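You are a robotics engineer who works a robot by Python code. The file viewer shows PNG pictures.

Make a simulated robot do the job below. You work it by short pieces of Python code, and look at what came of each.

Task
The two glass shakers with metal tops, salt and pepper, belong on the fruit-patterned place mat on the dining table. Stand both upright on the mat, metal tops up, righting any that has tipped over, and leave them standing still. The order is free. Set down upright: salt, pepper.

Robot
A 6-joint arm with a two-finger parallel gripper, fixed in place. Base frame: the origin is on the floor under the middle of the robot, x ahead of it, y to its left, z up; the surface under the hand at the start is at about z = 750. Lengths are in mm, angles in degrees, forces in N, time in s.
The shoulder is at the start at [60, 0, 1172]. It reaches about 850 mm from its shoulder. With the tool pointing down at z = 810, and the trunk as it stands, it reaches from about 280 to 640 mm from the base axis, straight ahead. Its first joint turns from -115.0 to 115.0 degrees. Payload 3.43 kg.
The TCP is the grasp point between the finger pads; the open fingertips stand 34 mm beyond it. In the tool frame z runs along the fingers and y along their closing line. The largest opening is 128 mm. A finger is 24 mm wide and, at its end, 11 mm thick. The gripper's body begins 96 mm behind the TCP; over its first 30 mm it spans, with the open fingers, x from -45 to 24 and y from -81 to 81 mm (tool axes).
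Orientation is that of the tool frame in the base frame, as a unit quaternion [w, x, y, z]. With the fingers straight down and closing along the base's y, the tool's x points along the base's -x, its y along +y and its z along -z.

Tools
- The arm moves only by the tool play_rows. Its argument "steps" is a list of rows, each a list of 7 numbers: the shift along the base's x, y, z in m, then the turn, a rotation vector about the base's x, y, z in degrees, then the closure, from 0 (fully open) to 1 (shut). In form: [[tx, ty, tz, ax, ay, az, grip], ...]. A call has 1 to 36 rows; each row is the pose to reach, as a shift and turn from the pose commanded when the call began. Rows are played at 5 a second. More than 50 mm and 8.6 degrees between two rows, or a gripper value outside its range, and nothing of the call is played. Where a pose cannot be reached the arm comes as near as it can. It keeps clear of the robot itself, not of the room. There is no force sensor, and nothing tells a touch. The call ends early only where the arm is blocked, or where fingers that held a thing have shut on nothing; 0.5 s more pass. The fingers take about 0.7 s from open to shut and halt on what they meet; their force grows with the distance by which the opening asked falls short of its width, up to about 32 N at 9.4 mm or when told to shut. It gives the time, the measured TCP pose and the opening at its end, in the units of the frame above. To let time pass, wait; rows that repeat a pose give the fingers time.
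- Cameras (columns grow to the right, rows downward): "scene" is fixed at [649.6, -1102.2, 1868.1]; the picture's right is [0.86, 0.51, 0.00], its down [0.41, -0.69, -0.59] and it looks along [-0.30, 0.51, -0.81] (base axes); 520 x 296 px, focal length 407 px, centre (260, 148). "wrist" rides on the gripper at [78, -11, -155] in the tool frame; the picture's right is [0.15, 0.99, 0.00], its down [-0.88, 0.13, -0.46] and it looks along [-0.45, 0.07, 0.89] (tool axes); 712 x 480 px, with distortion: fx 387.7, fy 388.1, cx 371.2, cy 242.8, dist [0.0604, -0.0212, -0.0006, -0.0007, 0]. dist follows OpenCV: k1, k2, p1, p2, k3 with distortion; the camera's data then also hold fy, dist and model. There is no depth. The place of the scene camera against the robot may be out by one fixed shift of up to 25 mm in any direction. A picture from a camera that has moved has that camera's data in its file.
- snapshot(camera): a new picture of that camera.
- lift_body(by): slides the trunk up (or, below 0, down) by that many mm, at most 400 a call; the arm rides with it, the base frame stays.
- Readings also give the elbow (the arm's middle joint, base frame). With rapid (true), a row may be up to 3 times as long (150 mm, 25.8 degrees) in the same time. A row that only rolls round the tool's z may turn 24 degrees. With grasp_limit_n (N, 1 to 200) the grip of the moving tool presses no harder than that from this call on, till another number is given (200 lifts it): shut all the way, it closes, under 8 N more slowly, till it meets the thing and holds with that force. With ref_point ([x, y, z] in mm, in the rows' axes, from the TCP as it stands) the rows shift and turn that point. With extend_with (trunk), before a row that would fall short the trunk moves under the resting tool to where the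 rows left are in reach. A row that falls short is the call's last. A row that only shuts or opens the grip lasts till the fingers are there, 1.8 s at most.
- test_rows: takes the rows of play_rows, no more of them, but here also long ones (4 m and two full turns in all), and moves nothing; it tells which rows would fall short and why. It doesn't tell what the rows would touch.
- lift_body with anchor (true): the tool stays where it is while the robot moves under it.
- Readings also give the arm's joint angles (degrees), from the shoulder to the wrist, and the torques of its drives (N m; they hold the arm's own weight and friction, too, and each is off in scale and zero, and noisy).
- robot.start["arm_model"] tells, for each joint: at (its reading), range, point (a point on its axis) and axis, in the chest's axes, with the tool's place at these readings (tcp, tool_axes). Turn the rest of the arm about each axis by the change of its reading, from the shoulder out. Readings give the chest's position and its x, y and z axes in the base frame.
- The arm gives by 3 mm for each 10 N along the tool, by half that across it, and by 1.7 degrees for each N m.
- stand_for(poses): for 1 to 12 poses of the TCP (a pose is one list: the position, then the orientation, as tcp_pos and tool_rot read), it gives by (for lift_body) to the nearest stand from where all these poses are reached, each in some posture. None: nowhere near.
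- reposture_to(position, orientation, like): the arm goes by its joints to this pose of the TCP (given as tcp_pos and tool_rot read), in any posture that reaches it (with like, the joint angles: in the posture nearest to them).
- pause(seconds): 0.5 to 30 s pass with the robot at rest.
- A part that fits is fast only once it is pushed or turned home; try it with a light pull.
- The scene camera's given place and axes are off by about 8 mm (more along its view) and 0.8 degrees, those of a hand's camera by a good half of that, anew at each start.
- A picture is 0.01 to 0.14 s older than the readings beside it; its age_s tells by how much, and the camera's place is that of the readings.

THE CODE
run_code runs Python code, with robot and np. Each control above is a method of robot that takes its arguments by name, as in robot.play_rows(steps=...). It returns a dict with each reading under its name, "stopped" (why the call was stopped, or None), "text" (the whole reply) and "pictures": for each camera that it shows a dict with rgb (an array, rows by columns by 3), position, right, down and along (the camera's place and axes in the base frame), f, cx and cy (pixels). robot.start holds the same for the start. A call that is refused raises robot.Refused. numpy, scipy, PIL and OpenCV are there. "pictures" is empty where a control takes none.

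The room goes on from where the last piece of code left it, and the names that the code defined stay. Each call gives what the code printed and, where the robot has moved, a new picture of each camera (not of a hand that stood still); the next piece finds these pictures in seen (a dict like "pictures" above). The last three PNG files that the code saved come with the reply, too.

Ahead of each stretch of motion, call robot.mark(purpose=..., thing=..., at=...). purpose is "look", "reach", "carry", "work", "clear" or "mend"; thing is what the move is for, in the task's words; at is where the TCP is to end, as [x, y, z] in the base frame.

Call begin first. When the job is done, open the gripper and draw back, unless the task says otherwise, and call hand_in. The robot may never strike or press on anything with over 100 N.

Request:
begin()

```text
The code runs in /workdir/runs/start0.
t: 0.0
tcp_pos: [12.4, -442.1, 1132.0]
tool_rot: [0.0, 0.0, 1.0, 0.0]
gripper_width: 127.9
joint angles: [96.1, 22.3, 0.0, 84.2, 0.0, 73.6, -96.2]
joint torques: [-0.39, -12.98, 0.31, -5.1, 0.02, 0.21, -0.08]
elbow: [43.6, -143.6, 1434.1]
trunk travel left (down, up): [-852.0, 138.0]
chest position: [0.1, -0.3, 1172.3]
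chest axes: [[1.0, 0.0, 0.0], [0.0, 1.0, 0.0], [0.0, 0.0, 1.0]]
at 0 s; pictures: scene, wrist
```

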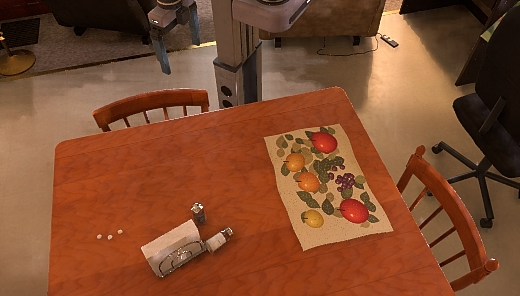

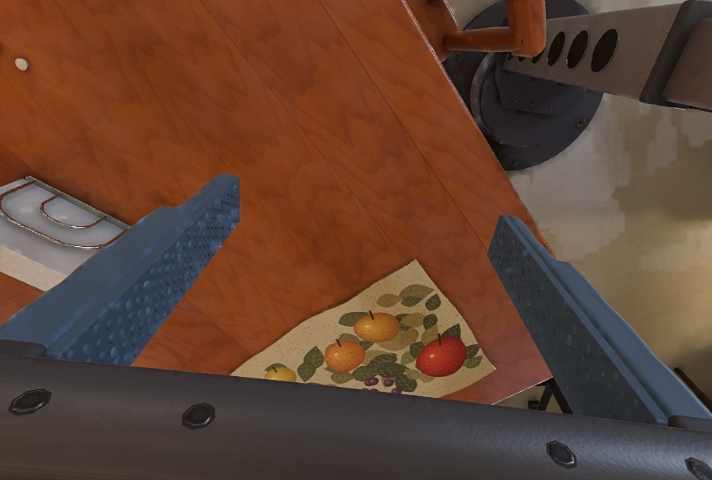

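```python
import cv2, json
from PIL import Image
print({k:v for k,v in robot.start.items() if k not in('pictures',)})
P=robot.start['pictures']
for k,v in P.items(): print(k,{a:b for a,b in v.items() if a!='rgb'})
im=P['scene']['rgb']
Image.fromarray(im).resize((1560,888),Image.LANCZOS).save('s.png')
Image.fromarray(im[185:290,130:260]).resize((1300,1050),Image.BICUBIC).save('c.png')
```

```text
{'stopped': None, 'text': 't: 0.0\ntcp_pos: [12.4, -442.1, 1132.0]\ntool_rot: [0.0, 0.0, 1.0, 0.0]\ngripper_width: 127.9\njoint angles: [96.1, 22.3, 0.0, 84.2, 0.0, 73.6, -96.2]\njoint torques: [-0.39, -12.98, 0.31, -5.1, 0.02, 0.21, -0.08]\nelbow: [43.6, -143.6, 1434.1]\ntrunk travel left (down, up): [-852.0, 138.0]\nchest position: [0.1, -0.3, 1172.3]\nchest axes: [[1.0, 0.0, 0.0], [0.0, 1.0, 0.0], [0.0, 0.0, 1.0]]', 't': 0.0, 'tcp_pos': [12.4, -442.1, 1132.0], 'tool_rot': [0.0, 0.0, 1.0, 0.0], 'gripper_width': 127.9, 'joint angles': [96.1, 22.3, 0.0, 84.2, 0.0, 73.6, -96.2], 'joint torques': [-0.39, -12.98, 0.31, -5.1, 0.02, 0.21, -0.08], 'elbow': [43.6, -143.6, 1434.1], 'trunk travel left (down, up)': [-852.0, 138.0], 'chest position': [0.1, -0.3, 1172.3], 'chest axes': [[1.0, 0.0, 0.0], [0.0, 1.0, 0.0], [0.0, 0.0, 1.0]], 'arm_model': {'at': [96.15, 22.26, 0.0, 84.16, 0.0, 73.58, -96.15], 'range': [[-112.0, 112.0], [-18.0, 155.0], [0.0, 0.0], [2.0, 147.0], [-164.0, 164.0], [-115.0, 115.0], [-172.0, 172.0]], 'point': [[60.0, 0.0, -100.0], [60.0, 0.0, 0.0], [56.4, -33.6, 82.5], [44.5, -144.0, 261.6], [33.5, -246.4, 267.8], [12.3, -442.9, 209.6], [12.3, -442.9, 139.6]], 'axis': [[0.0, 0.0, -1.0], [0.9942, -0.1071, 0.0], [0.0, 0.0, 0.0], [0.9942, -0.1071, 0.0], [-0.1027, -0.9537, -0.2826], [0.9943, -0.1071, 0.0], [-0.0001, -0.0001, -1.0]], 'slides': [False, False, False, False,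 False, False, False], 'tcp': [12.3, -442.9, -41.4], 'tool_axes': [[-1.0, -0.0001, 0.0001], [-0.0001, 1.0, -0.0001], [-0.0001, -0.0001, -1.0]]}}
scene {'position': array([  649.6, -1102.2,  1868.1]), 'right': array([0.8598, 0.5106, 0.    ]), 'down': array([ 0.4116, -0.6931, -0.5918]), 'along': array([-0.3022,  0.5088, -0.8061]), 'f': 406.6, 'cx': 260.0, 'cy': 148.0, 'age_s': 0.053}
wrist {'position': array([ -65.6, -453.8, 1284.9]), 'right': array([-1.470e-01,  9.891e-01,  2.000e-04]), 'down': array([0.8804, 0.1308, 0.4557]), 'along': array([ 0.4508,  0.0671, -0.8902]), 'f': 387.7, 'cx': 371.2, 'cy': 242.8, 'fy': 388.1, 'dist': array([ 0.0604, -0.0212, -0.0006, -0.0007,  0.    ]), 'model': 'radial', 'age_s': 0.045}
at 0 s; pictures: s.png, c.png
```

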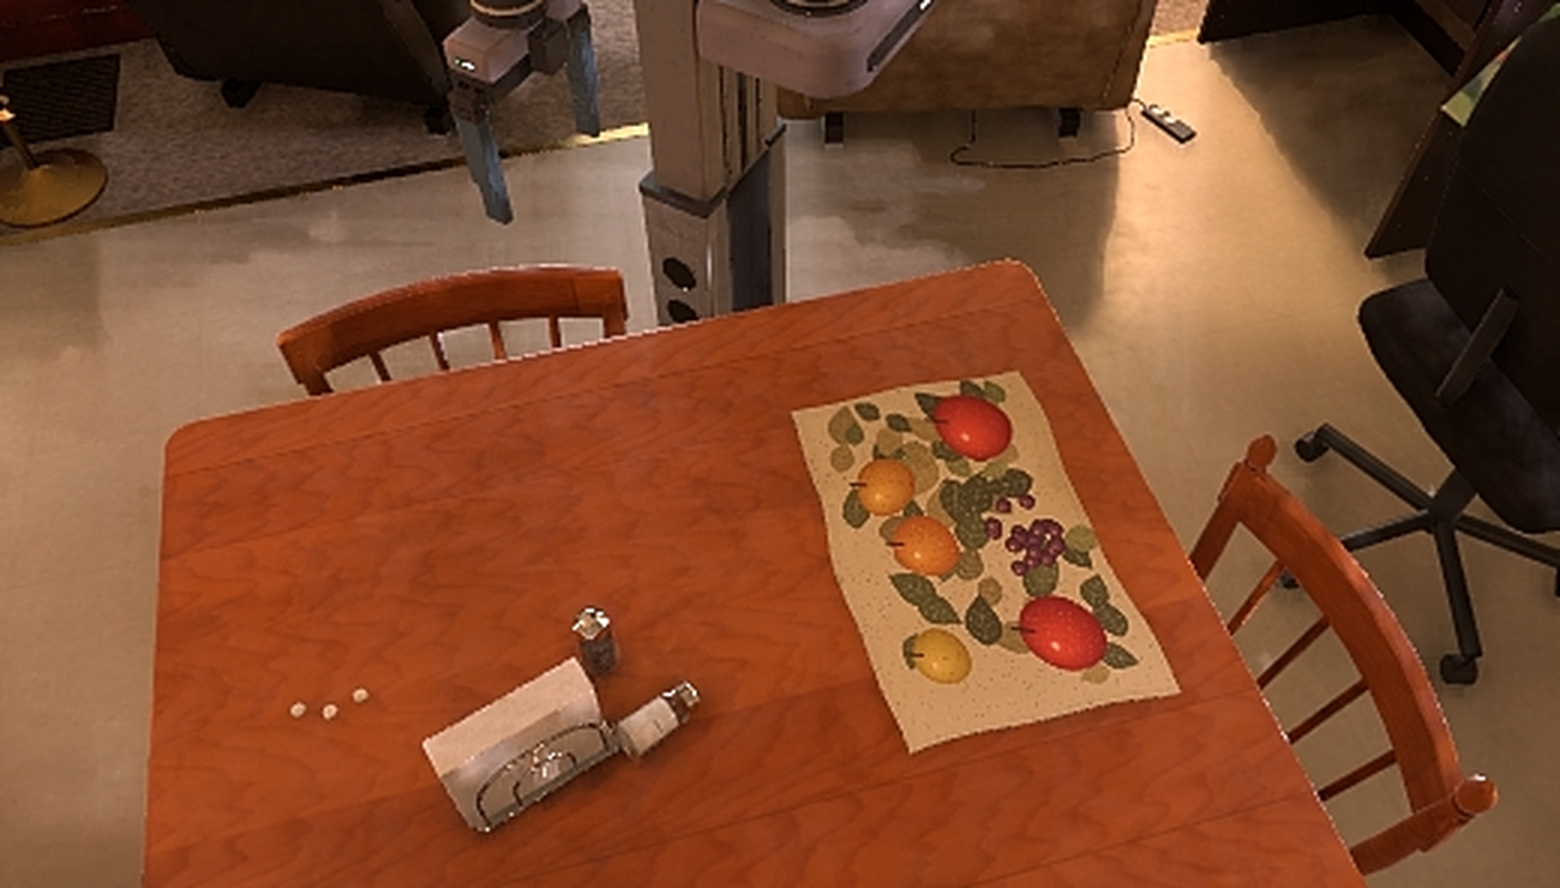

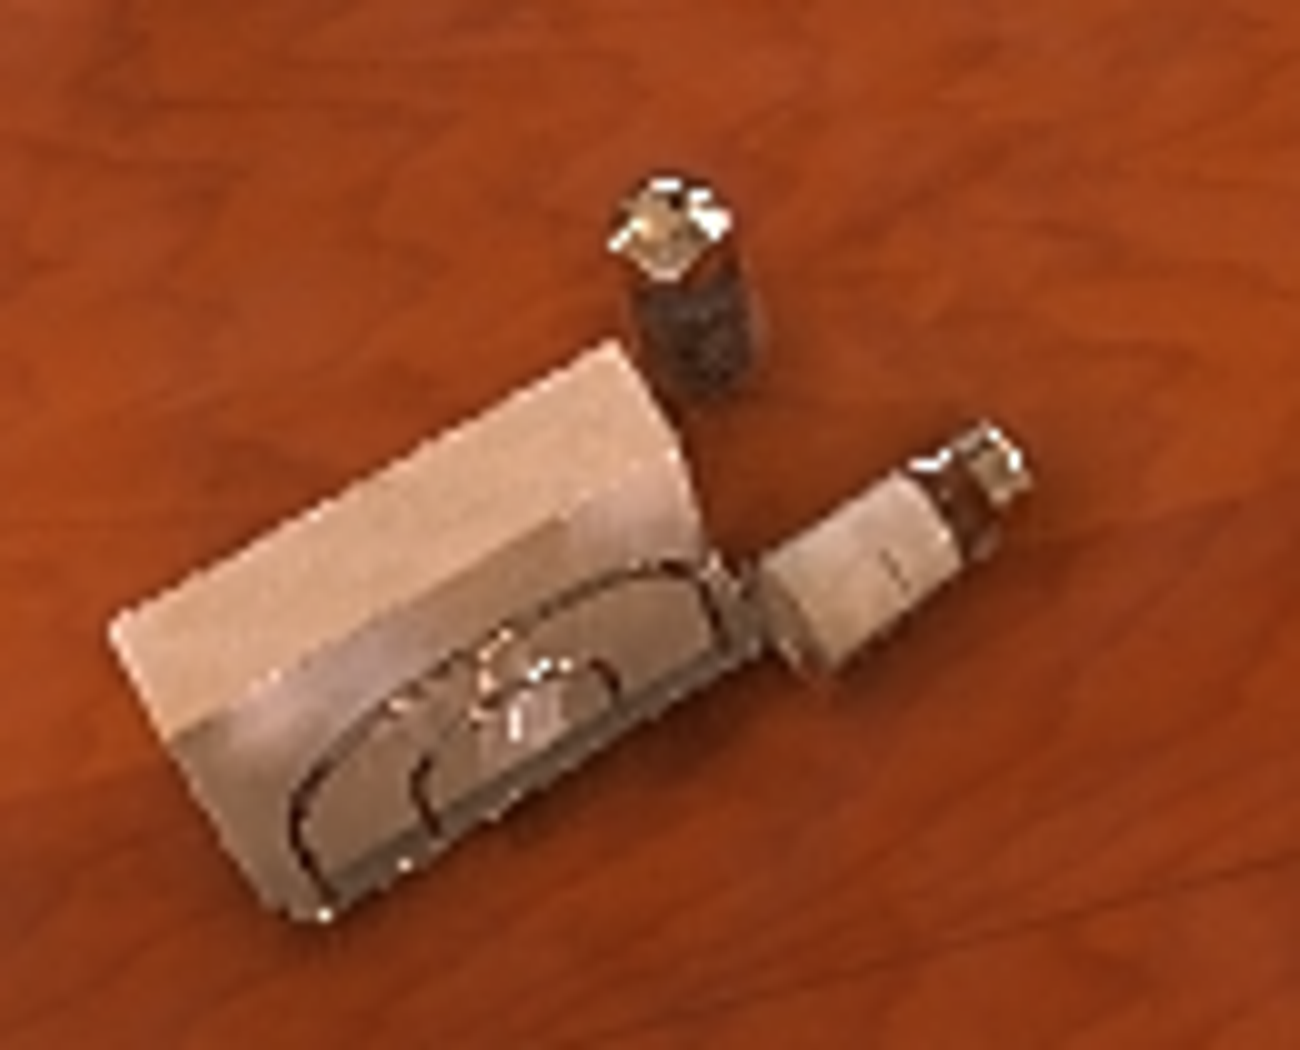

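```python
from scipy.spatial.transform import Rotation as Rot
np.set_printoptions(precision=1,suppress=True)
def ray(c,u,v):
    if 'dist' in c and c['dist'] is not None:
        K=np.array([[c['f'],0,c['cx']],[0,c.get('fy',c['f']),c['cy']],[0,0,1]])
        x,y=cv2.undistortPoints(np.array([[[u,v]]],float),K,np.array(c['dist']))[0,0]
    else:
        x,y=(u-c['cx'])/c['f'],(v-c['cy'])/c['f']
    d=np.array(c['along'])+x*np.array(c['right'])+y*np.array(c['down'])
    return np.array(c['position']),d/np.linalg.norm(d)
def onz(c,u,v,z):
    o,d=ray(c,u,v); return o+d*(z-o[2])/d[2]
def proj(c,p):
    q=np.array(p,float)-c['position']; x,y,z=q@c['right'],q@c['down'],q@c['along']
    if 'dist' in c and c['dist'] is not None:
        K=np.array([[c['f'],0,c['cx']],[0,c.get('fy',c['f']),c['cy']],[0,0,1]])
        return cv2.projectPoints(np.array([[x,y,z]]),np.zeros(3),np.zeros(3),K,np.array(c['dist']))[0][0,0]
    return np.array([c['cx']+c['f']*x/z,c['cy']+c['f']*y/z])
def tri(obs):
    A=np.zeros((3,3));b=np.zeros(3);R=[]
    for c,u,v in obs:
        o,d=ray(c,u,v);M=np.eye(3)-np.outer(d,d);A+=M;b+=M@o;R.append((o,M))
    p=np.linalg.solve(A,b);return p,[round(float(np.linalg.norm(M@(p-o))),1) for o,M in R]
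S0,W0=P['scene'],P['wrist']
def cc(x,y): return 130+x/10-.5,185+y/10-.5
print('mat corners')
for u,v in [(792,412),(1022,372),(1181,693),(911,752)]: print(onz(S0,u/3-.5,v/3-.5,750))
print(onz(W0,416,259,750),onz(W0,496,369,750))
print(tri([(S0,792/3-.5,412/3-.5),(W0,416,259)]),tri([(S0,1022/3-.5,372/3-.5),(W0,496,369)]))
print('pill',tri([(S0,360/3-.5,695/3-.5),(W0,22,64)]))
print('pepper base',onz(S0,*cc(710,360),750),'top',[onz(S0,*cc(670,225),z) for z in (820,830,840,850)])
print('salt foot',onz(S0,*cc(790,625),768),'top',onz(S0,*cc(1010,455),768))
print('holder',onz(S0,*cc(325,915),752),onz(S0,*cc(770,645),752))
for z in (840,860,880): print(z,[onz(S0,*cc(*p),z) for p in [(110,630),(615,345),(680,445),(170,735)]])
Image.fromarray(W0['rgb']).resize((1424,960),Image.LANCZOS).save('w.png')
```

```text
mat corners
[ 216.3 -348.8  750. ]
[ 421.1 -157.1  750. ]
[ 725.5 -455.9  750. ]
[ 523.7 -646.8  750. ]
[ 223.3 -339.1  750. ] [ 428.9 -148.5  750. ]
(array([ 218.6, -344.6,  752.5]), [5.4, 5.4]) (array([ 422.1, -155.3,  754. ]), [4.0, 4.0])
pill (array([  27. , -871.5,  746.7]), [0.4, 0.4])
pepper base [ 214.7 -721.4  750. ] top [array([ 206.9, -716.2,  820. ]), array([ 211.1, -719.9,  830. ]), array([ 215.4, -723.6,  840. ]), array([ 219.6, -727.3,  850. ])]
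salt foot [ 289.7 -783.4  768. ] top [ 314.9 -707.6  768. ]
holder [ 222.4 -913.8  752. ] [ 283.  -786.7  752. ]
840 [array([ 158.6, -897.7,  840. ]), array([ 224.3, -761.8,  840. ]), array([ 257.5, -777. ,  840. ]), array([ 191.1, -912. ,  840. ])]
860 [array([ 168.1, -901.7,  860. ]), array([ 232.5, -768.4,  860. ]), array([ 265.2, -783.4,  860. ]), array([ 200.1, -915.7,  860. ])]
880 [array([ 177.7, -905.7,  880. ]), array([ 240.8, -775. ,  880. ]), array([ 272.8, -789.7,  880. ]), array([ 209. , -919.4,  880. ])]
at 0 s; pictures: w.png
```

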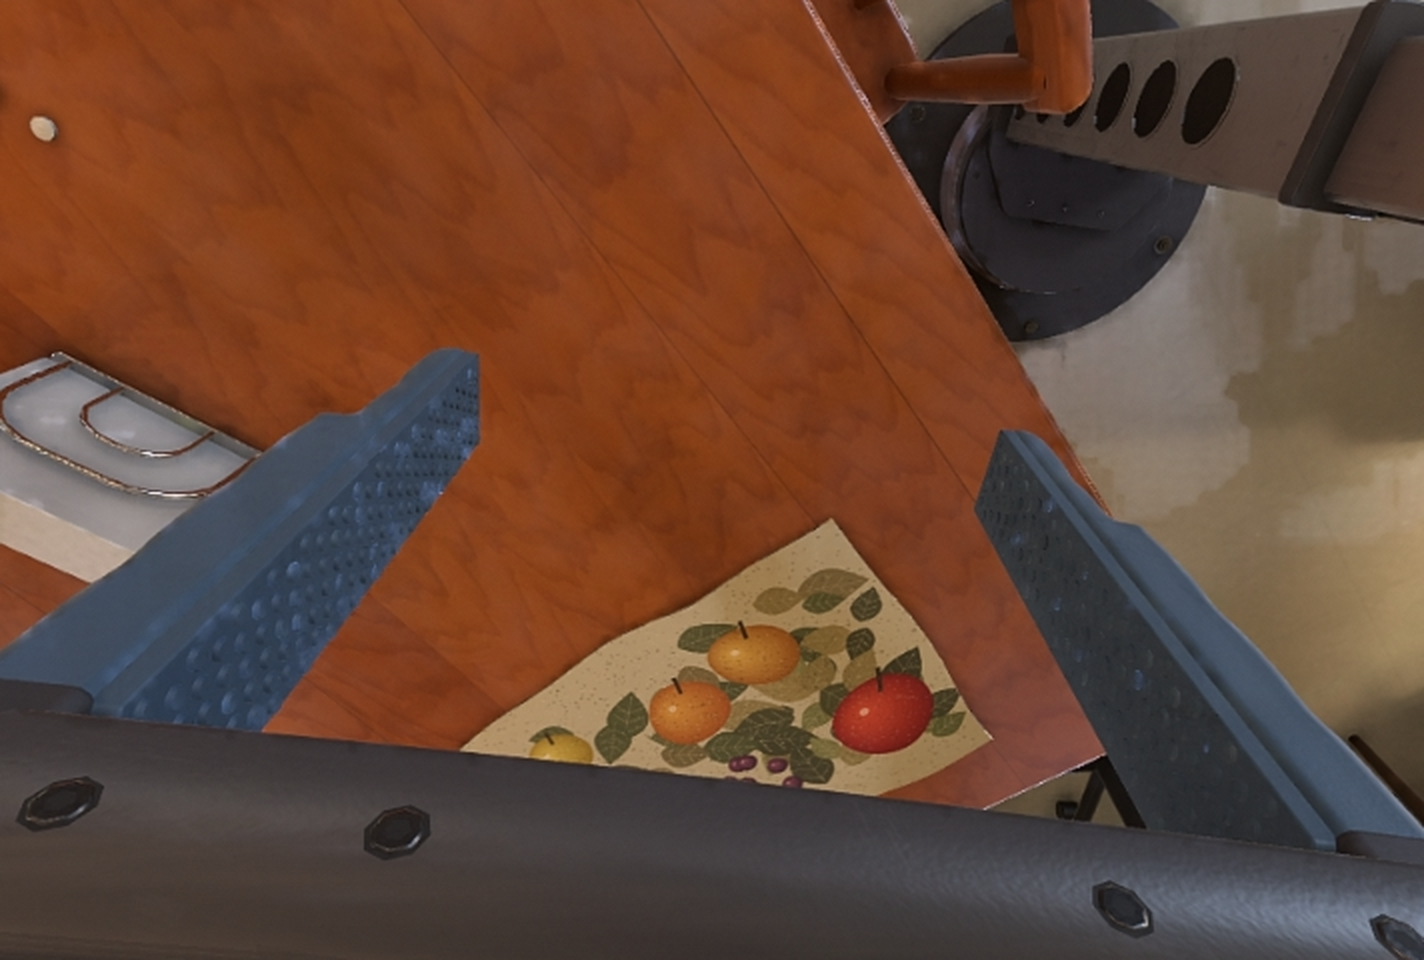

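```python
print('table edge',[onz(S0,u/3,v/3,750) for u,v in [(190,423),(660,327),(790,300),(1005,260),(1040,285)]])
print('table edge w',[onz(W0,u/2,v/2,750) for u,v in [(808,0),(885,135),(1010,345),(1105,505)]])
print('chair end',tri([(S0,622/3,272/3),(W0,1085/2,105/2)]))
for z in (900,950,1000,1050,1072): print(z,proj(S0,[60,0,z])*3,[onz(S0,u/3,v/3,z) for u,v in [(700,62),(835,95),(868,85),(930,10)]])
def toolR(az,th,roll=0):
    # tool z leans by th from straight down toward azimuth az; camera side (+x) up/outward
    h=np.array([np.cos(np.radians(az)),np.sin(np.radians(az)),0]);up=np.array([0,0,1.])
    s,c=np.sin(np.radians(th)),np.cos(np.radians(th))
    z=s*h-c*up;x=c*h+s*up;y=np.cross(z,x)
    return Rot.from_matrix(np.c_[x,y,z])*Rot.from_euler('z',roll,degrees=True)
def q(R): x,y,z,w=R.as_quat();return [float(w),float(x),float(y),float(z)]
def fromq(a): return Rot.from_quat([a[1],a[2],a[3],a[0]])
AM=robot.start['arm_model']
def fk(j,chest=1172.3):
    T=Rot.identity();t=np.zeros(3);pts=[]
    for i in range(7):
        p=np.array(AM['point'][i]);ax=np.array(AM['axis'][i])
        pts.append(T.apply(p)+t+[0,0,chest])
        Ri=Rot.from_rotvec(ax*np.radians(j[i]-AM['at'][i]))
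        t=t+T.apply(p-Ri.apply(p));T=T*Ri
    return T.apply(AM['tcp'])+t+[0,0,chest],T*Rot.from_matrix(np.array(AM['tool_axes']).T),pts
from scipy.optimize import least_squares
def ik(p,R,chest,j0):
    idx=[0,1,3,4,5,6];rg=np.array(AM['range'])[idx]
    def full(x): j=np.zeros(7);j[idx]=x;return j
    def f(x):
        a,b,_=fk(full(x),chest);return np.r_[a-p,(b*R.inv()).as_rotvec()*300]
    r=least_squares(f,np.clip(np.array(j0)[idx],rg[:,0]+.1,rg[:,1]-.1),bounds=(rg[:,0],rg[:,1]))
    return full(r.x),round(float(np.linalg.norm(r.fun)),1)
for th in (40,45,50,55,60,70):
  for az in (-78,-90,-100):
    R=toolR(az,th);p=np.array([215,-721,790])-20*R.apply([0,0,1])
    print('pep',th,az,robot.stand_for(poses=[list(p)+q(R)])['text'])
for th in (50,55,60,65,70,75):
    R=toolR(-108,th);p=np.array([302,-745,768])-18*R.apply([0,0,1])
    print('salt',th,robot.stand_for(poses=[list(p)+q(R)])['text'])
Image.fromarray(im[0:130,130:330]).resize((1400,910),Image.BICUBIC).save('c.png')
```

```text
table edge [array([-369.1, -717.6,  750. ]), array([  13.6, -318.8,  750. ]), array([ 127.6, -198.9,  750. ]), array([328.8,   1.4, 750. ]), array([384.9, -16.3, 750. ])]
table edge w [array([-111.7, -422.1,  750. ]), array([ -50.1, -361.6,  750. ]), array([  67.8, -243.4,  750. ]), array([ 180.7, -132.5,  750. ])]
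chair end (array([ -86.8, -247.4,  736.4]), [8.0, 8.0])
900 [824.8  95.8] [array([-110.6,  -22.4,  900. ]), array([ 70.1,   7.8, 900. ]), array([ 96.1,  46.2, 900. ]), array([ 92.2, 227.8, 900. ])]
950 [826.1  61.9] [array([-71.4, -78.2, 950. ]), array([100. , -49.5, 950. ]), array([124.7, -13.1, 950. ]), array([121. , 159.1, 950. ])]
1000 [827.3  26.1] [array([ -32.1, -134. , 1000. ]), array([ 129.9, -106.8, 1000. ]), array([ 153.3,  -72.4, 1000. ]), array([ 149.7,   90.5, 1000. ])]
1050 [828.7 -11.7] [array([   7.1, -189.7, 1050. ]), array([ 159.9, -164.2, 1050. ]), array([ 181.8, -131.7, 1050. ]), array([ 178.5,   21.8, 1050. ])]
1072 [829.3 -29.1] [array([  24.4, -214.3, 1072. ]), array([ 173. , -189.4, 1072. ]), array([ 194.4, -157.8, 1072. ]), array([ 191.2,   -8.5, 1072. ])]
pep 40 -78 by: None
pep 40 -90 by: -100.0
pep 40 -100 by: None
pep 45 -78 by: -100.0
pep 45 -90 by: -200.0
pep 45 -100 by: -200.0
pep 50 -78 by: -200.0
pep 50 -90 by: -200.0
pep 50 -100 by: -200.0
pep 55 -78 by: -200.0
pep 55 -90 by: -200.0
pep 55 -100 by: -200.0
pep 60 -78 by: -300.0
pep 60 -90 by: -200.0
pep 60 -100 by: -200.0
pep 70 -78 by: -400.0
pep 70 -90 by: -300.0
pep 70 -100 by: -300.0
salt 50 by: None
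salt 55 by: None
salt 60 by: None
salt 65 by: None
salt 70 by: None
salt 75 by: None
at 0 s; pictures: scene, wrist, c.png
```

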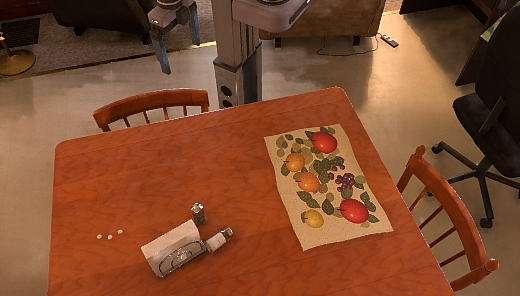

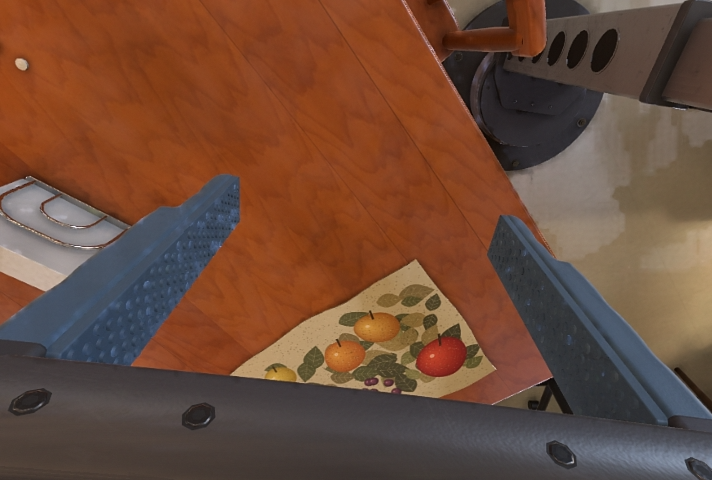

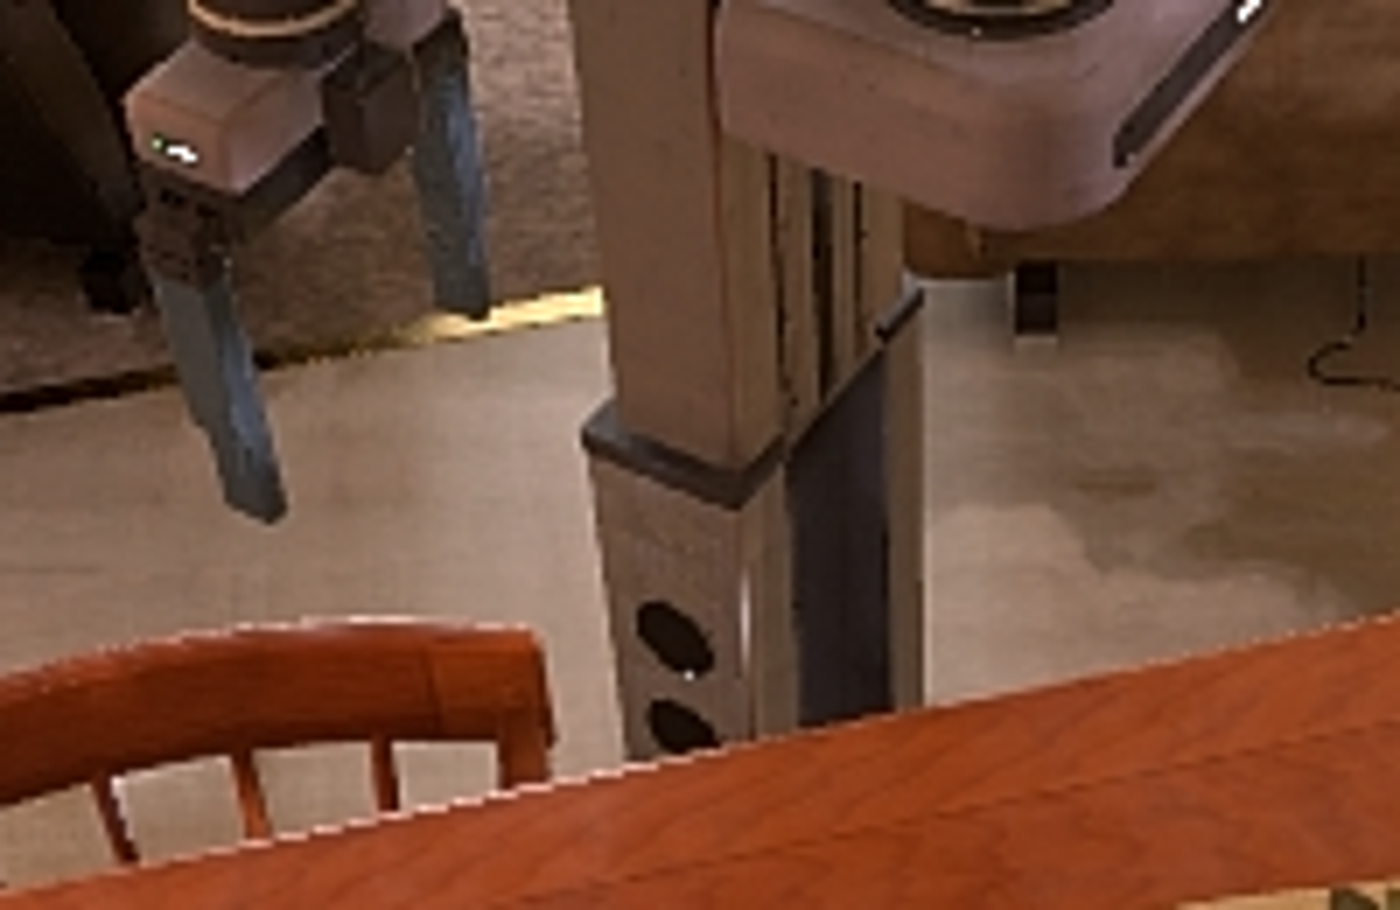

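```python
a=np.array([.315,.949,0])
for az in (-108,-100,-92):
 for s in (0,15,30):
  for th in (50,60,70,80):
    R=toolR(az,th);p=np.array([302,-745,768])+s*a-22*R.apply([0,0,1])
    w=p-251*R.apply([0,0,1])
    j,e=ik(p,R,920,[60,80,0,30,0,10,0])
    print(az,s,th,'wr',round(np.hypot(w[0]-60,w[1])),round(w[2]),j,e,robot.stand_for(poses=[list(p)+q(R)])['text'])
```

```text
-108 0 50 wr 626 943 [  61.    81.5    0.    13.3  -43.4   53.  -116.9] 18.4 by: None
-108 0 60 wr 608 904 [  58.9   84.8    0.    13.3  -57.7   50.5 -105. ] 3.5 by: None
-108 0 70 wr 595 861 [ 57.3  80.7   0.   29.5 -81.   47.4 -80.5] 0.0 by: None
-108 0 80 wr 587 815 [ 56.4  84.3   0.   31.3 -97.9  51.2 -65.1] 0.0 by: None
-108 15 50 wr 616 943 [  59.8   81.3    0.    13.3  -43.7   54.8 -116.1] 10.2 by: None
-108 15 60 wr 599 904 [ 57.7  77.    0.   28.6 -63.5  48.1 -95.7] 0.0 by: None
-108 15 70 wr 586 861 [ 56.2  75.9   0.   39.2 -85.1  47.8 -73.8] 0.0 by: None
-108 15 80 wr 578 815 [  55.2   80.     0.    40.1 -100.7   52.9  -59.7] 0.0 by: None
-108 30 50 wr 607 943 [  58.6   81.1    0.    13.3  -44.    56.6 -115.3] 2.3 by: None
-108 30 60 wr 589 904 [ 56.6  72.    0.   38.7 -67.7  47.  -88.9] 0.0 by: None
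-108 30 70 wr 577 861 [ 55.   72.6   0.   46.  -87.7  48.7 -69.1] 0.0 by: None
-108 30 80 wr 569 815 [  54.    76.9    0.    46.5 -102.3   54.6  -55.9] 0.0 by: -300.0
-100 0 50 wr 607 943 [  62.7   81.1    0.    13.3  -38.    48.6 -126.7] 2.5 by: None
-100 0 60 wr 585 904 [ 61.1  70.4   0.   41.9 -69.1  35.6 -93.1] 0.0 by: None
-100 0 70 wr 570 861 [ 59.8  70.4   0.   50.4 -97.   37.7 -65.1] 0.0 by: -300.0
-100 0 80 wr 560 815 [  59.    74.3    0.    52.  -114.9   45.4  -47.9] 0.0 by: -300.0
-100 15 50 wr 596 943 [  61.7   72.     0.    31.2  -44.2   43.  -117.6] 0.0 by: None
-100 15 60 wr 575 904 [ 60.   66.9   0.   48.8 -73.7  35.5 -87. ] 0.0 by: None
-100 15 70 wr 560 861 [ 58.7  67.8   0.   55.9 -99.7  39.  -60.9] 0.0 by: -300.0
-100 15 80 wr 551 815 [  57.8   71.9    0.    57.1 -116.1   47.5  -45.1] 0.0 by: -300.0
-100 30 50 wr 586 943 [  60.6   67.     0.    41.   -48.6   40.4 -111.3] 0.0 by: None
-100 30 60 wr 565 904 [ 58.8  64.    0.   54.5 -77.4  35.7 -81.8] 0.0 by: -200.0
-100 30 70 wr 550 861 [  57.5   65.5    0.    60.6 -101.7   40.4  -57.4] 0.0 by: -300.0
-100 30 80 wr 541 815 [  56.6   69.8    0.    61.6 -116.9   49.4  -42.8] 0.0 by: -300.0
-92 0 50 wr 591 943 [  65.1   69.2    0.    36.7  -38.8   33.6 -128.1] 0.0 by: None
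-92 0 60 wr 567 904 [ 63.8  64.5   0.   53.6 -78.7  24.7 -87.4] 0.0 by: -200.0
-92 0 70 wr 549 861 [  62.8   65.3    0.    61.1 -114.6   30.3  -51.2] 0.0 by: -300.0
-92 0 80 wr 539 815 [  62.2   69.3    0.    62.8 -132.2   41.4  -34. ] 0.0 by: -300.0
-92 15 50 wr 580 943 [  64.    64.8    0.    45.2  -44.    31.1 -121.5] 0.0 by: None
-92 15 60 wr 556 904 [ 62.7  61.8   0.   59.1 -84.3  25.2 -80.6] 0.0 by: -200.0
-92 15 70 wr 539 861 [  61.7   63.     0.    65.7 -116.9   32.1  -47.8] 0.0 by: -300.0
-92 15 80 wr 528 815 [  61.    67.3    0.    67.2 -132.6   43.6  -32.2] 0.0 by: -300.0
-92 30 50 wr 570 943 [  63.    61.4    0.    51.9  -48.8   29.6 -115.5] 0.0 by: -200.0
-92 30 60 wr 546 904 [ 61.6  59.4   0.   63.9 -88.9  26.  -74.9] 0.0 by: -200.0
-92 30 70 wr 529 861 [  60.5   61.     0.    69.9 -118.5   34.   -45. ] 0.0 by: -300.0
-92 30 80 wr 518 815 [  59.8   65.4    0.    71.2 -132.8   45.7  -30.8] 0.0 by: -300.0
at 0 s; pictures: scene, wrist
```

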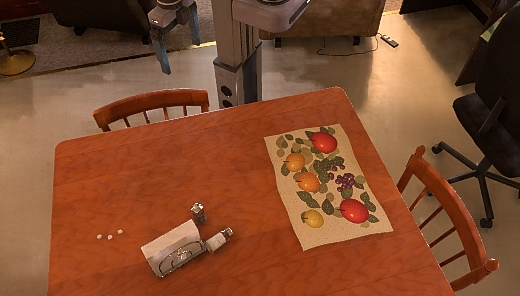

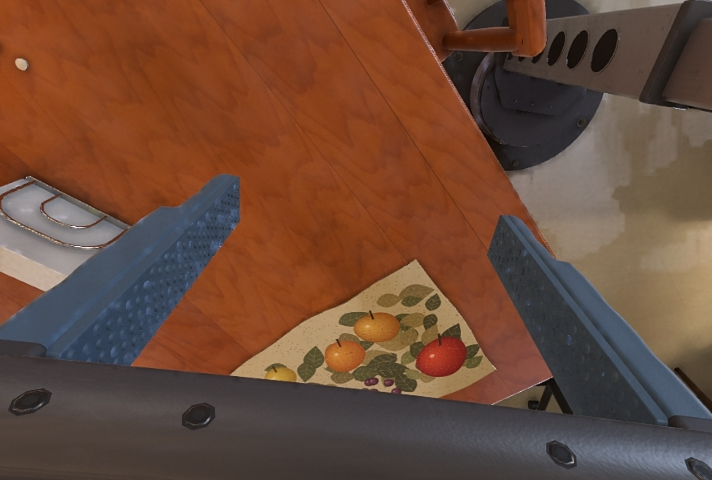

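```python
from scipy.spatial.transform import Slerp
from scipy.interpolate import PchipInterpolator
st=dict(robot.start); grip=0.0
def cur(): return np.array(st['tcp_pos']),fromq(st['tool_rot'])
def upd(r):
    global st
    st=r; print(r['text'] if r['stopped'] else {k:r[k] for k in ('t','tcp_pos','tool_rot','gripper_width','joint angles','chest position')}); return r
def G(w): return float(np.clip(1-w/128,0,1))
def rows_from(poses):
    p0,R0=cur()
    return [[*map(float,(p-p0)/1000),*map(float,(R*R0.inv()).as_rotvec(degrees=True)),float(g)] for p,R,g in poses]
def path(wps,v=35,w=7,sm=0.12):
    p0,R0=cur();W=[(p0,R0,grip)]+[(np.array(p,float),R,g) for p,R,g in wps]
    d=[0]
    for A,B in zip(W,W[1:]): d.append(d[-1]+max(np.linalg.norm(B[0]-A[0])/v,np.degrees((B[1]*A[1].inv()).magnitude())/w,.05))
    d=np.array(d);pi=PchipInterpolator(d,np.array([x[0] for x in W]));sl=Slerp(d,Rot.concatenate([x[1] for x in W]))
    n=int(np.ceil(d[-1]))+2
    wt=np.ones(n);wt[0]=.5;wt[-1]=.25
    if n>2: wt[-2]=.6
    s=np.minimum(np.cumsum(wt)/wt.sum()*d[-1],d[-1])
    return [(pi(x),sl(x),float(np.interp(x,d,[k[2] for k in W]))) for x in s]
def check(poses,every=2):
    j=np.array(st['joint angles'])
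    for i,(p,R,g) in enumerate(poses):
        j,e=ik(p,R,st['chest position'][2],j)
        if i%every==0 or i==len(poses)-1 or e>0: print(i,p,j,e)
    print(robot.test_rows(steps=rows_from(poses))['text'])
def play(poses,**k):
    global grip
    r=robot.play_rows(steps=rows_from(poses),**k);grip=poses[-1][2];return upd(r)
Rp=toolR(-95,55)
ps=path([([223,-618,1125],Rp,G(90))])
check(ps)
```

```text
0 [  19.3 -447.8 1131.8] [ 94.5  21.8   0.   84.7  -1.4  72.1 -96.6] 0.0
2 [  46.7 -470.7 1130.9] [ 88.1  21.1   0.   86.5  -7.3  65.4 -98.2] 0.0
4 [  74.1 -493.7 1129.9] [ 82.3  21.    0.   88.4 -14.1  58.6 -99.2] 0.0
6 [ 101.6 -516.6 1129. ] [ 77.3  21.5   0.   90.2 -21.8  51.7 -99.7] 0.0
8 [ 129.  -539.5 1128.1] [ 73.2  22.5   0.   91.8 -30.8  44.7 -99.3] 0.0
10 [ 156.5 -562.4 1127.2] [ 70.   24.2   0.   93.2 -41.5  37.9 -97.7] 0.0
12 [ 183.9 -585.3 1126.3] [ 67.8  26.3   0.   94.  -54.6  31.4 -94.1] 0.0
14 [ 211.3 -608.3 1125.4] [ 66.6  29.1   0.   94.1 -71.4  25.6 -87.5] 0.0
16 [ 223. -618. 1125.] [ 66.4  30.5   0.   93.8 -79.9  23.5 -83.6] 0.0
every row is in reach
at 0 s; pictures: scene, wrist
```

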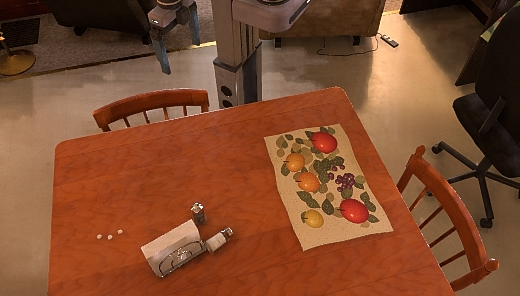

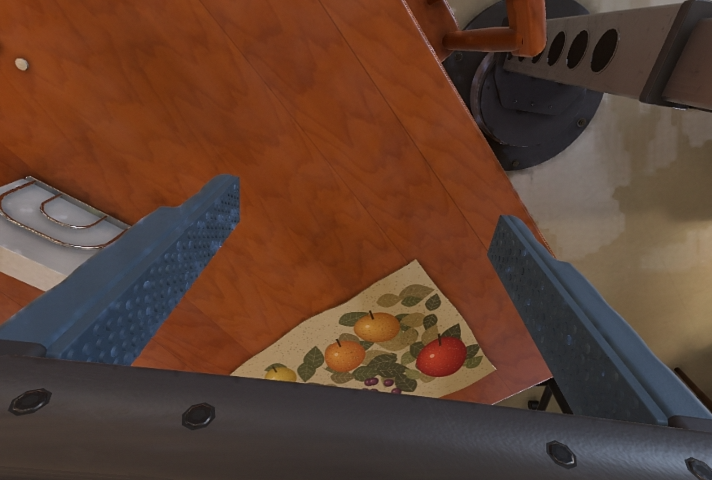

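```python
robot.mark(purpose='reach',thing='pepper shaker',at=[223,-618,1125])
play(ps)
```

```text
{'t': 4.0, 'tcp_pos': [223.1, -619.3, 1123.6], 'tool_rot': [-0.341, -0.598, 0.655, -0.312], 'gripper_width': 88.9, 'joint angles': [66.3, 30.7, 0.0, 93.6, -80.0, 23.7, -83.2], 'chest position': [0.1, -0.3, 1172.3]}
at 4 s; pictures: scene, wrist
```

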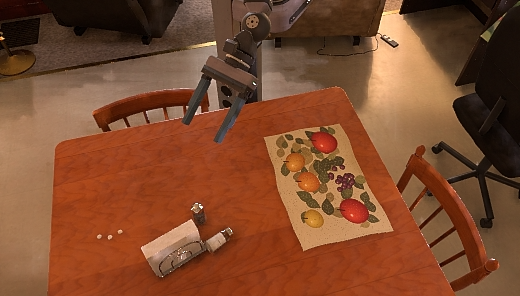

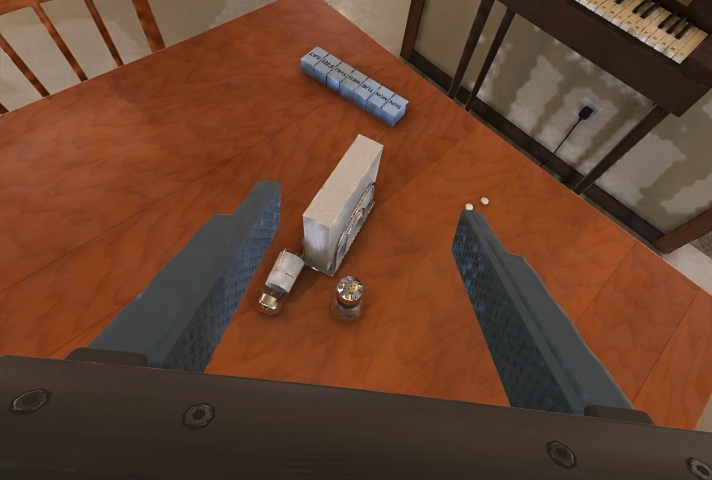

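```python
W1,S1=seen['wrist'],seen['scene']
def crop(c,x0,y0,x1,y1,k,name):
    Image.fromarray(c['rgb'][y0:y1,x0:x1]).resize(((x1-x0)*k,(y1-y0)*k),Image.BICUBIC).save(name)
    return lambda x,y:(x0+x/k-.5,y0+y/k-.5)
c1=crop(W1,240,190,390,335,8,'c.png')
print(tri([(S0,*cc(670,220)),(W1,349,288)]))
print(tri([(S0,*cc(615,345)),(W1,329,227)]),tri([(S0,*cc(680,445)),(W1,304,214)]),tri([(S0,*cc(110,630)),(W1,383,146)]))
```

```text
(array([ 209.3, -712.9,  818.5]), [4.1, 4.1])
(array([ 239. , -770.1,  868.3]), [3.1, 3.1]) (array([ 270.6, -785.4,  868.9]), [2.1, 2.1]) (array([ 172.4, -902.8,  866.5]), [1.1, 1.1])
at 4 s; pictures: c.png
```

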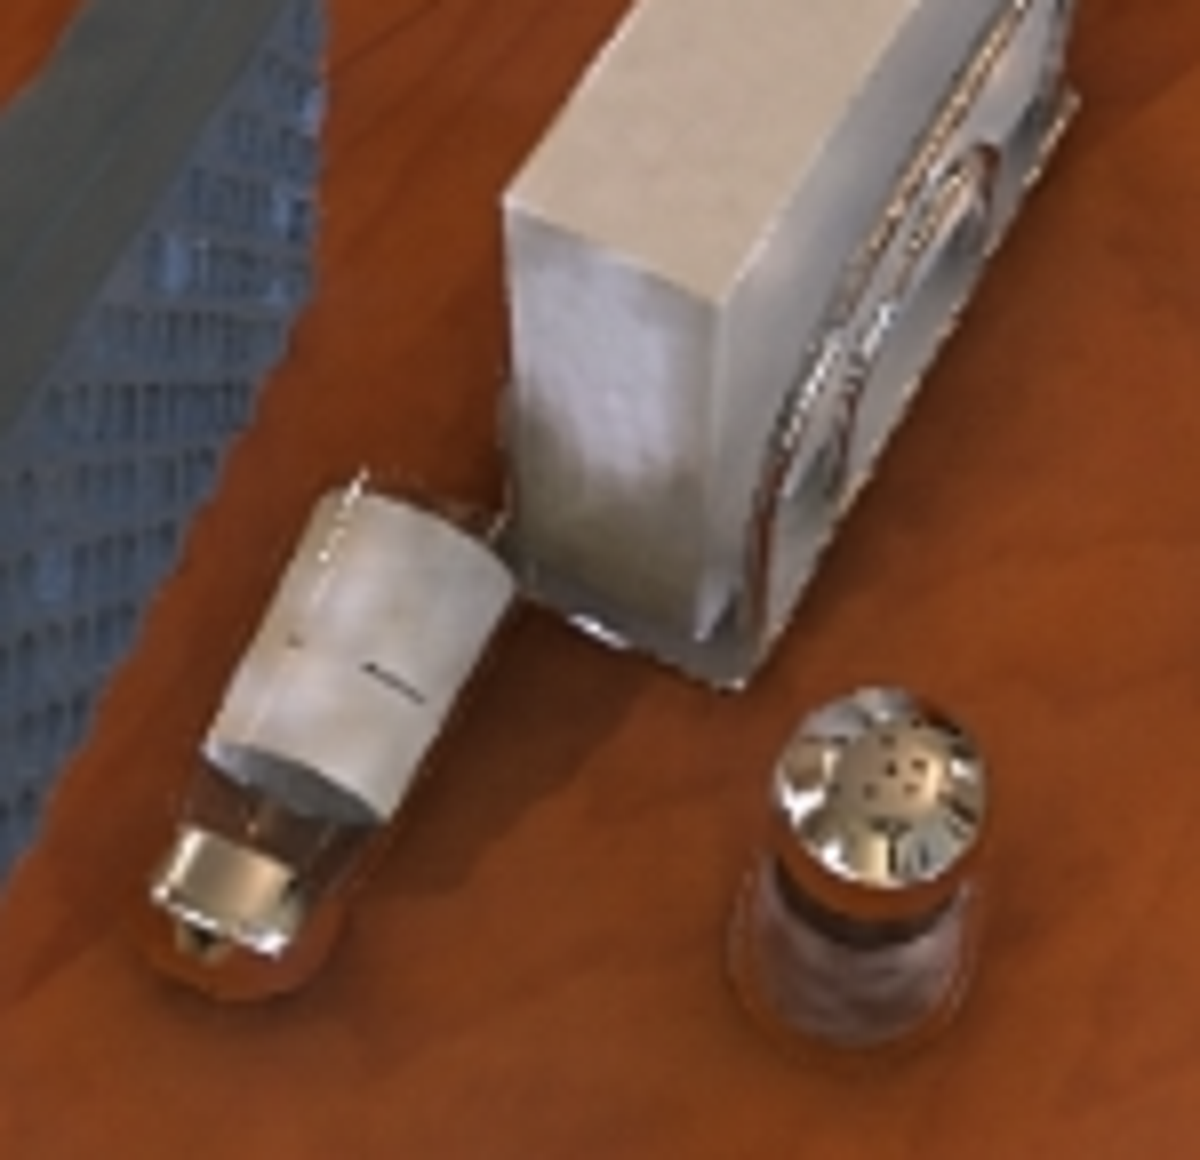

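```python
robot.mark(purpose='reach',thing='pepper shaker',at=[223,-619,874])
upd(robot.lift_body(by=-250));
```

```text
{'t': 7.4, 'tcp_pos': [223.3, -617.7, 873.9], 'tool_rot': [-0.34, -0.598, 0.655, -0.312], 'gripper_width': 88.9, 'joint angles': [66.3, 30.7, 0.0, 93.6, -80.0, 23.7, -83.3], 'chest position': [-0.9, 0.8, 922.6]}
at 7 s; pictures: scene, wrist
```

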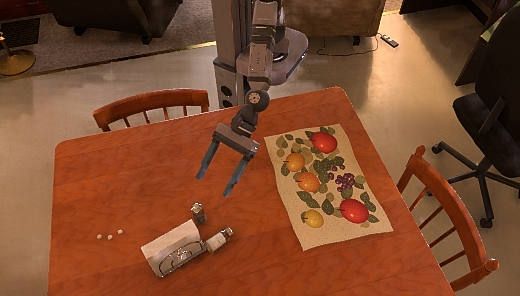

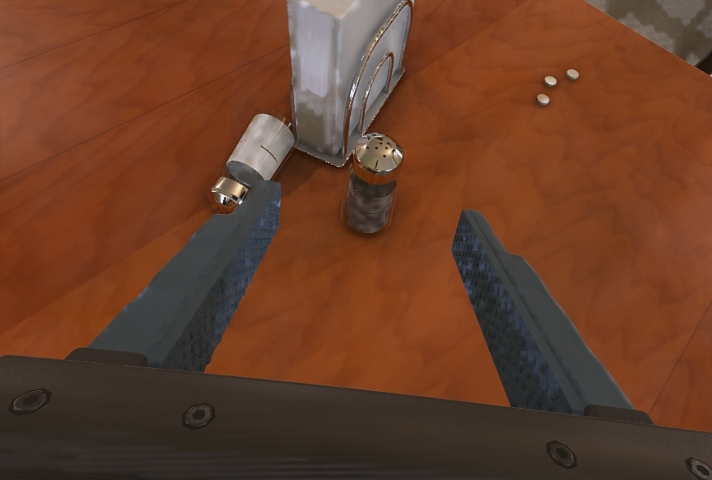

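```python
W2,S2=seen['wrist'],seen['scene']
c2=crop(W2,320,115,430,250,8,'c.png')
c3=crop(W2,195,100,355,230,8,'d.png')
print(W2['position'],W1['position'])
print('holder corner',tri([(W1,*c1(740,688)),(W2,340,166)]))
print('pills',tri([(W1,485,201),(W2,572,74.5)]),tri([(W1,469,207),(W2,550,81)]),tri([(W0,22,64),(W2,543,99.5)]))
```

```text
[ 242.  -536.1 1026.8] [ 240.5 -536.6 1275.8]
holder corner (array([ 234.9, -752.4,  756.7]), [0.8, 0.8])
pills (array([ -14.9, -899.1,  755.7]), [0.4, 0.4]) (array([  14.7, -884. ,  757.3]), [0.1, 0.1]) (array([  25.2, -863.2,  753.5]), [2.3, 2.3])
at 7 s; pictures: c.png, d.png
```

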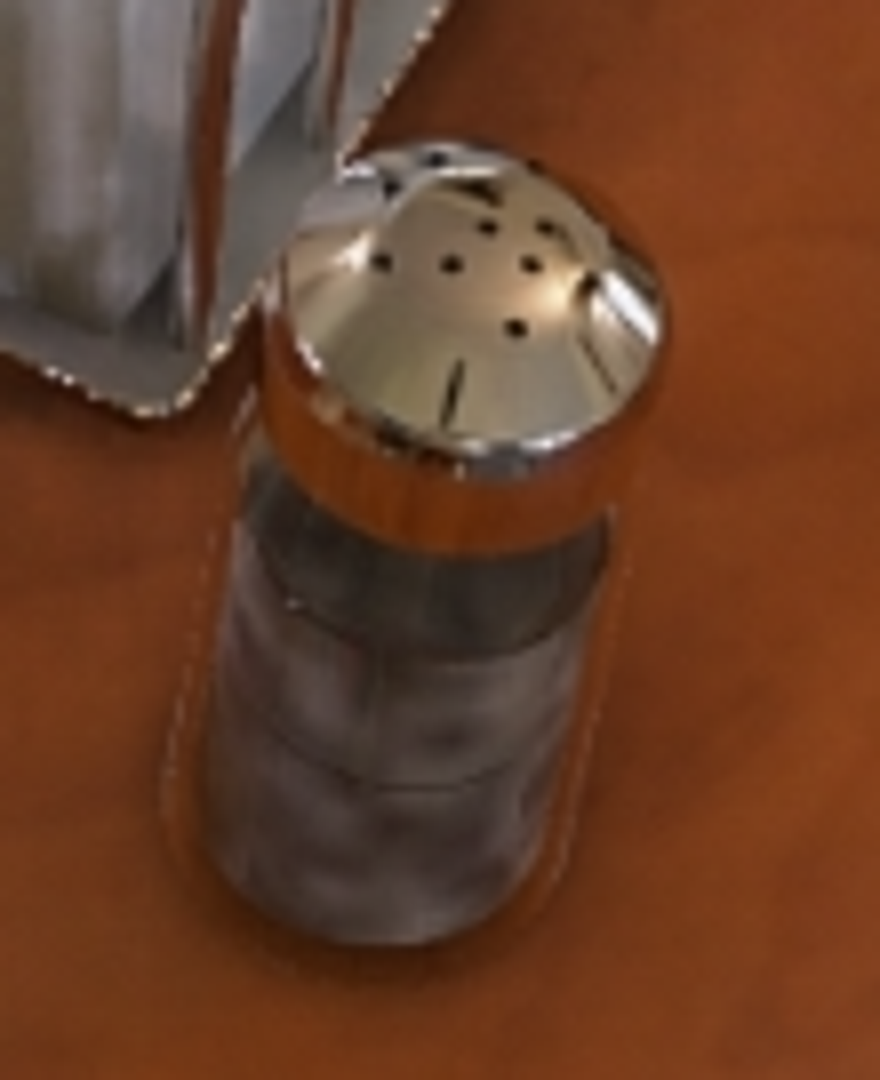

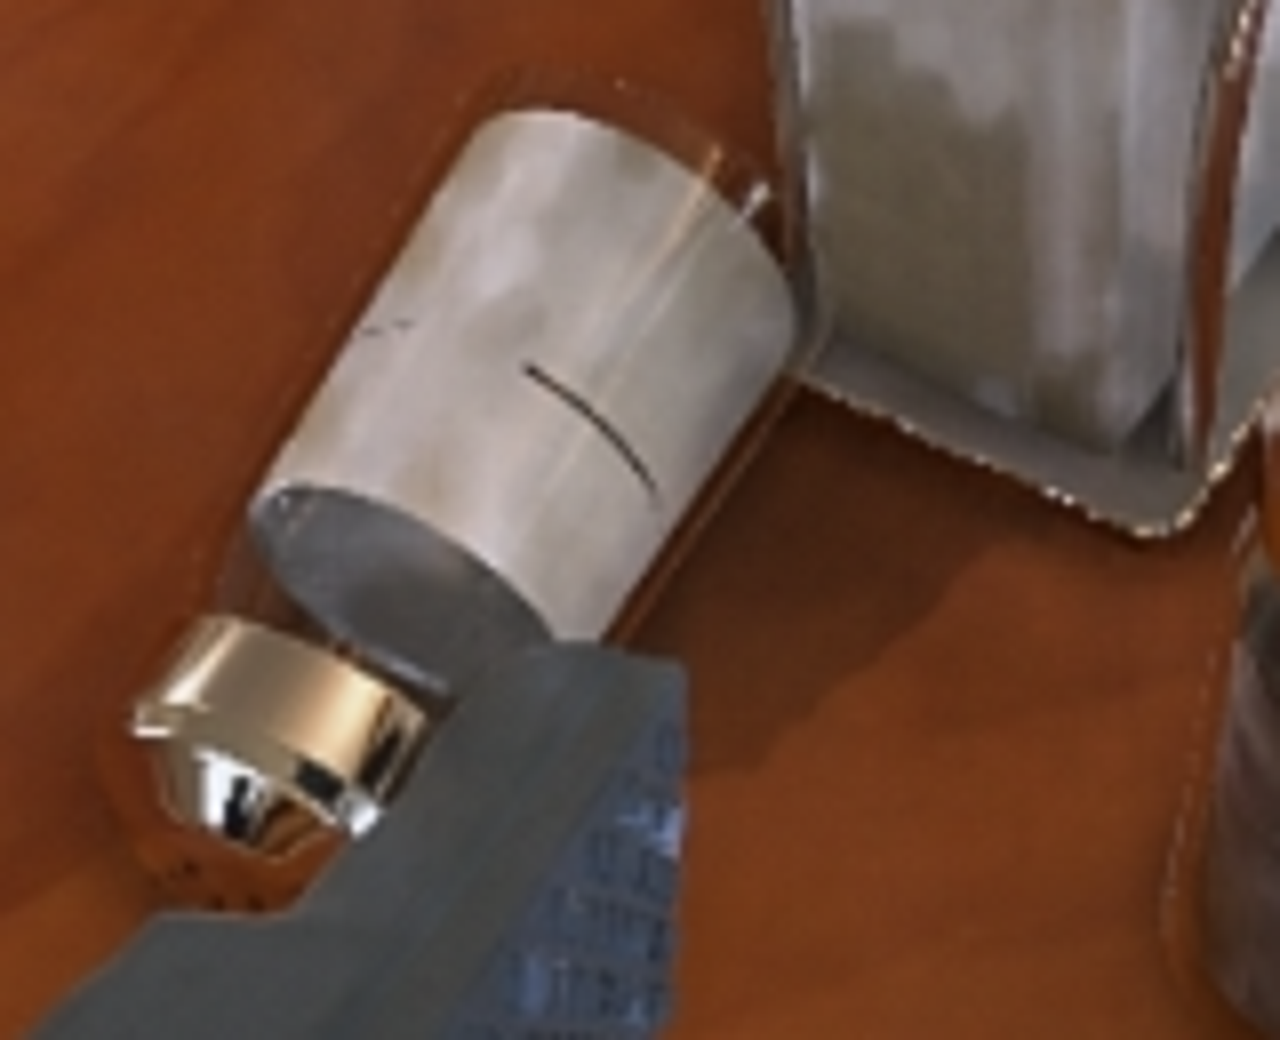

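```python
for a_,b_ in [((892,770),(487,228)),((868,791),(452,264)),((910,787),(531,263)),((920,764),(547,228))]:
    print('hole',tri([(W1,*c1(*a_)),(W2,*c2(*b_))]))
print('salt mark',tri([(W1,*c1(364,666)),(W2,*c3(526,368))]),tri([(W1,*c1(428,703)),(W2,*c3(640,470))]))
print('fill end centre',tri([(W1,*c1(295,785)),(W2,*c3(415,595))]))
print('holder corner2',onz(W2,*c3(800,378),755),onz(W1,*c1(520,590),755))
# finger tips vs model
p,R=cur()
for y in (-44.5,44.5):
    for x in (-12,12): print(x,y,proj(W2,p+R.apply([x,y,34])))
def overlay(c,base,ax,prof,box,k,name):
    x0,y0,x1,y1=box
    I=np.array(Image.fromarray(c['rgb'][y0:y1,x0:x1]).resize(((x1-x0)*k,(y1-y0)*k),Image.BICUBIC))
    for b,a in zip(base,ax):
        a=np.array(a,float)/np.linalg.norm(a);u=np.cross(a,[1,.1,.1]);u/=np.linalg.norm(u);v=np.cross(a,u)
        for h,r in prof:
            pts=np.array([(proj(c,np.array(b)+h*a+r*(np.cos(t)*u+np.sin(t)*v))+.5-[x0,y0])*k for t in np.linspace(0,2*np.pi,40)])
            cv2.polylines(I,[pts.astype(np.int32)],True,(0,255,0),1,cv2.LINE_AA)
    Image.fromarray(I).save(name)
```

```text
hole (array([ 212.5, -705.3,  840.8]), [0.4, 0.4])
hole (array([ 215.6, -702. ,  840.2]), [0.1, 0.1])
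hole (array([ 209.3, -703. ,  839.9]), [0.0, 0.0])
hole (array([ 207.8, -706.8,  839.8]), [0.1, 0.1])
salt mark (array([ 296.9, -739.8,  789.8]), [0.3, 0.3]) (array([ 287.2, -738.5,  777.8]), [0.5, 0.5])
fill end centre (array([ 307.8, -724.7,  773.4]), [0.2, 0.2])
holder corner2 [ 276.2 -771.3  755. ] [ 274.5 -770.5  755. ]
-12 -44.5 [285.  221.2]
12 -44.5 [287.  177.9]
-12 44.5 [448.1 242.8]
12 44.5 [459.  202.1]
at 7 s; pictures: none, as the robot has not moved
```

```python
def tile(items,k,name):
    ims=[np.array(Image.fromarray(np.clip(c['rgb'][y0:y0+80,x0:x0+60].astype(float)*1.7,0,255).astype(np.uint8)).resize((60*k,80*k),Image.BICUBIC)) for c,x0,y0 in items]
    Image.fromarray(np.hstack(ims)).save(name)
tile([(W0,200,160),(W0,470,200)],12,'c.png')
tile([(W1,240,165),(W1,435,195)],12,'d.png')
```

```text
at 7 s; pictures: c.png, d.png
```

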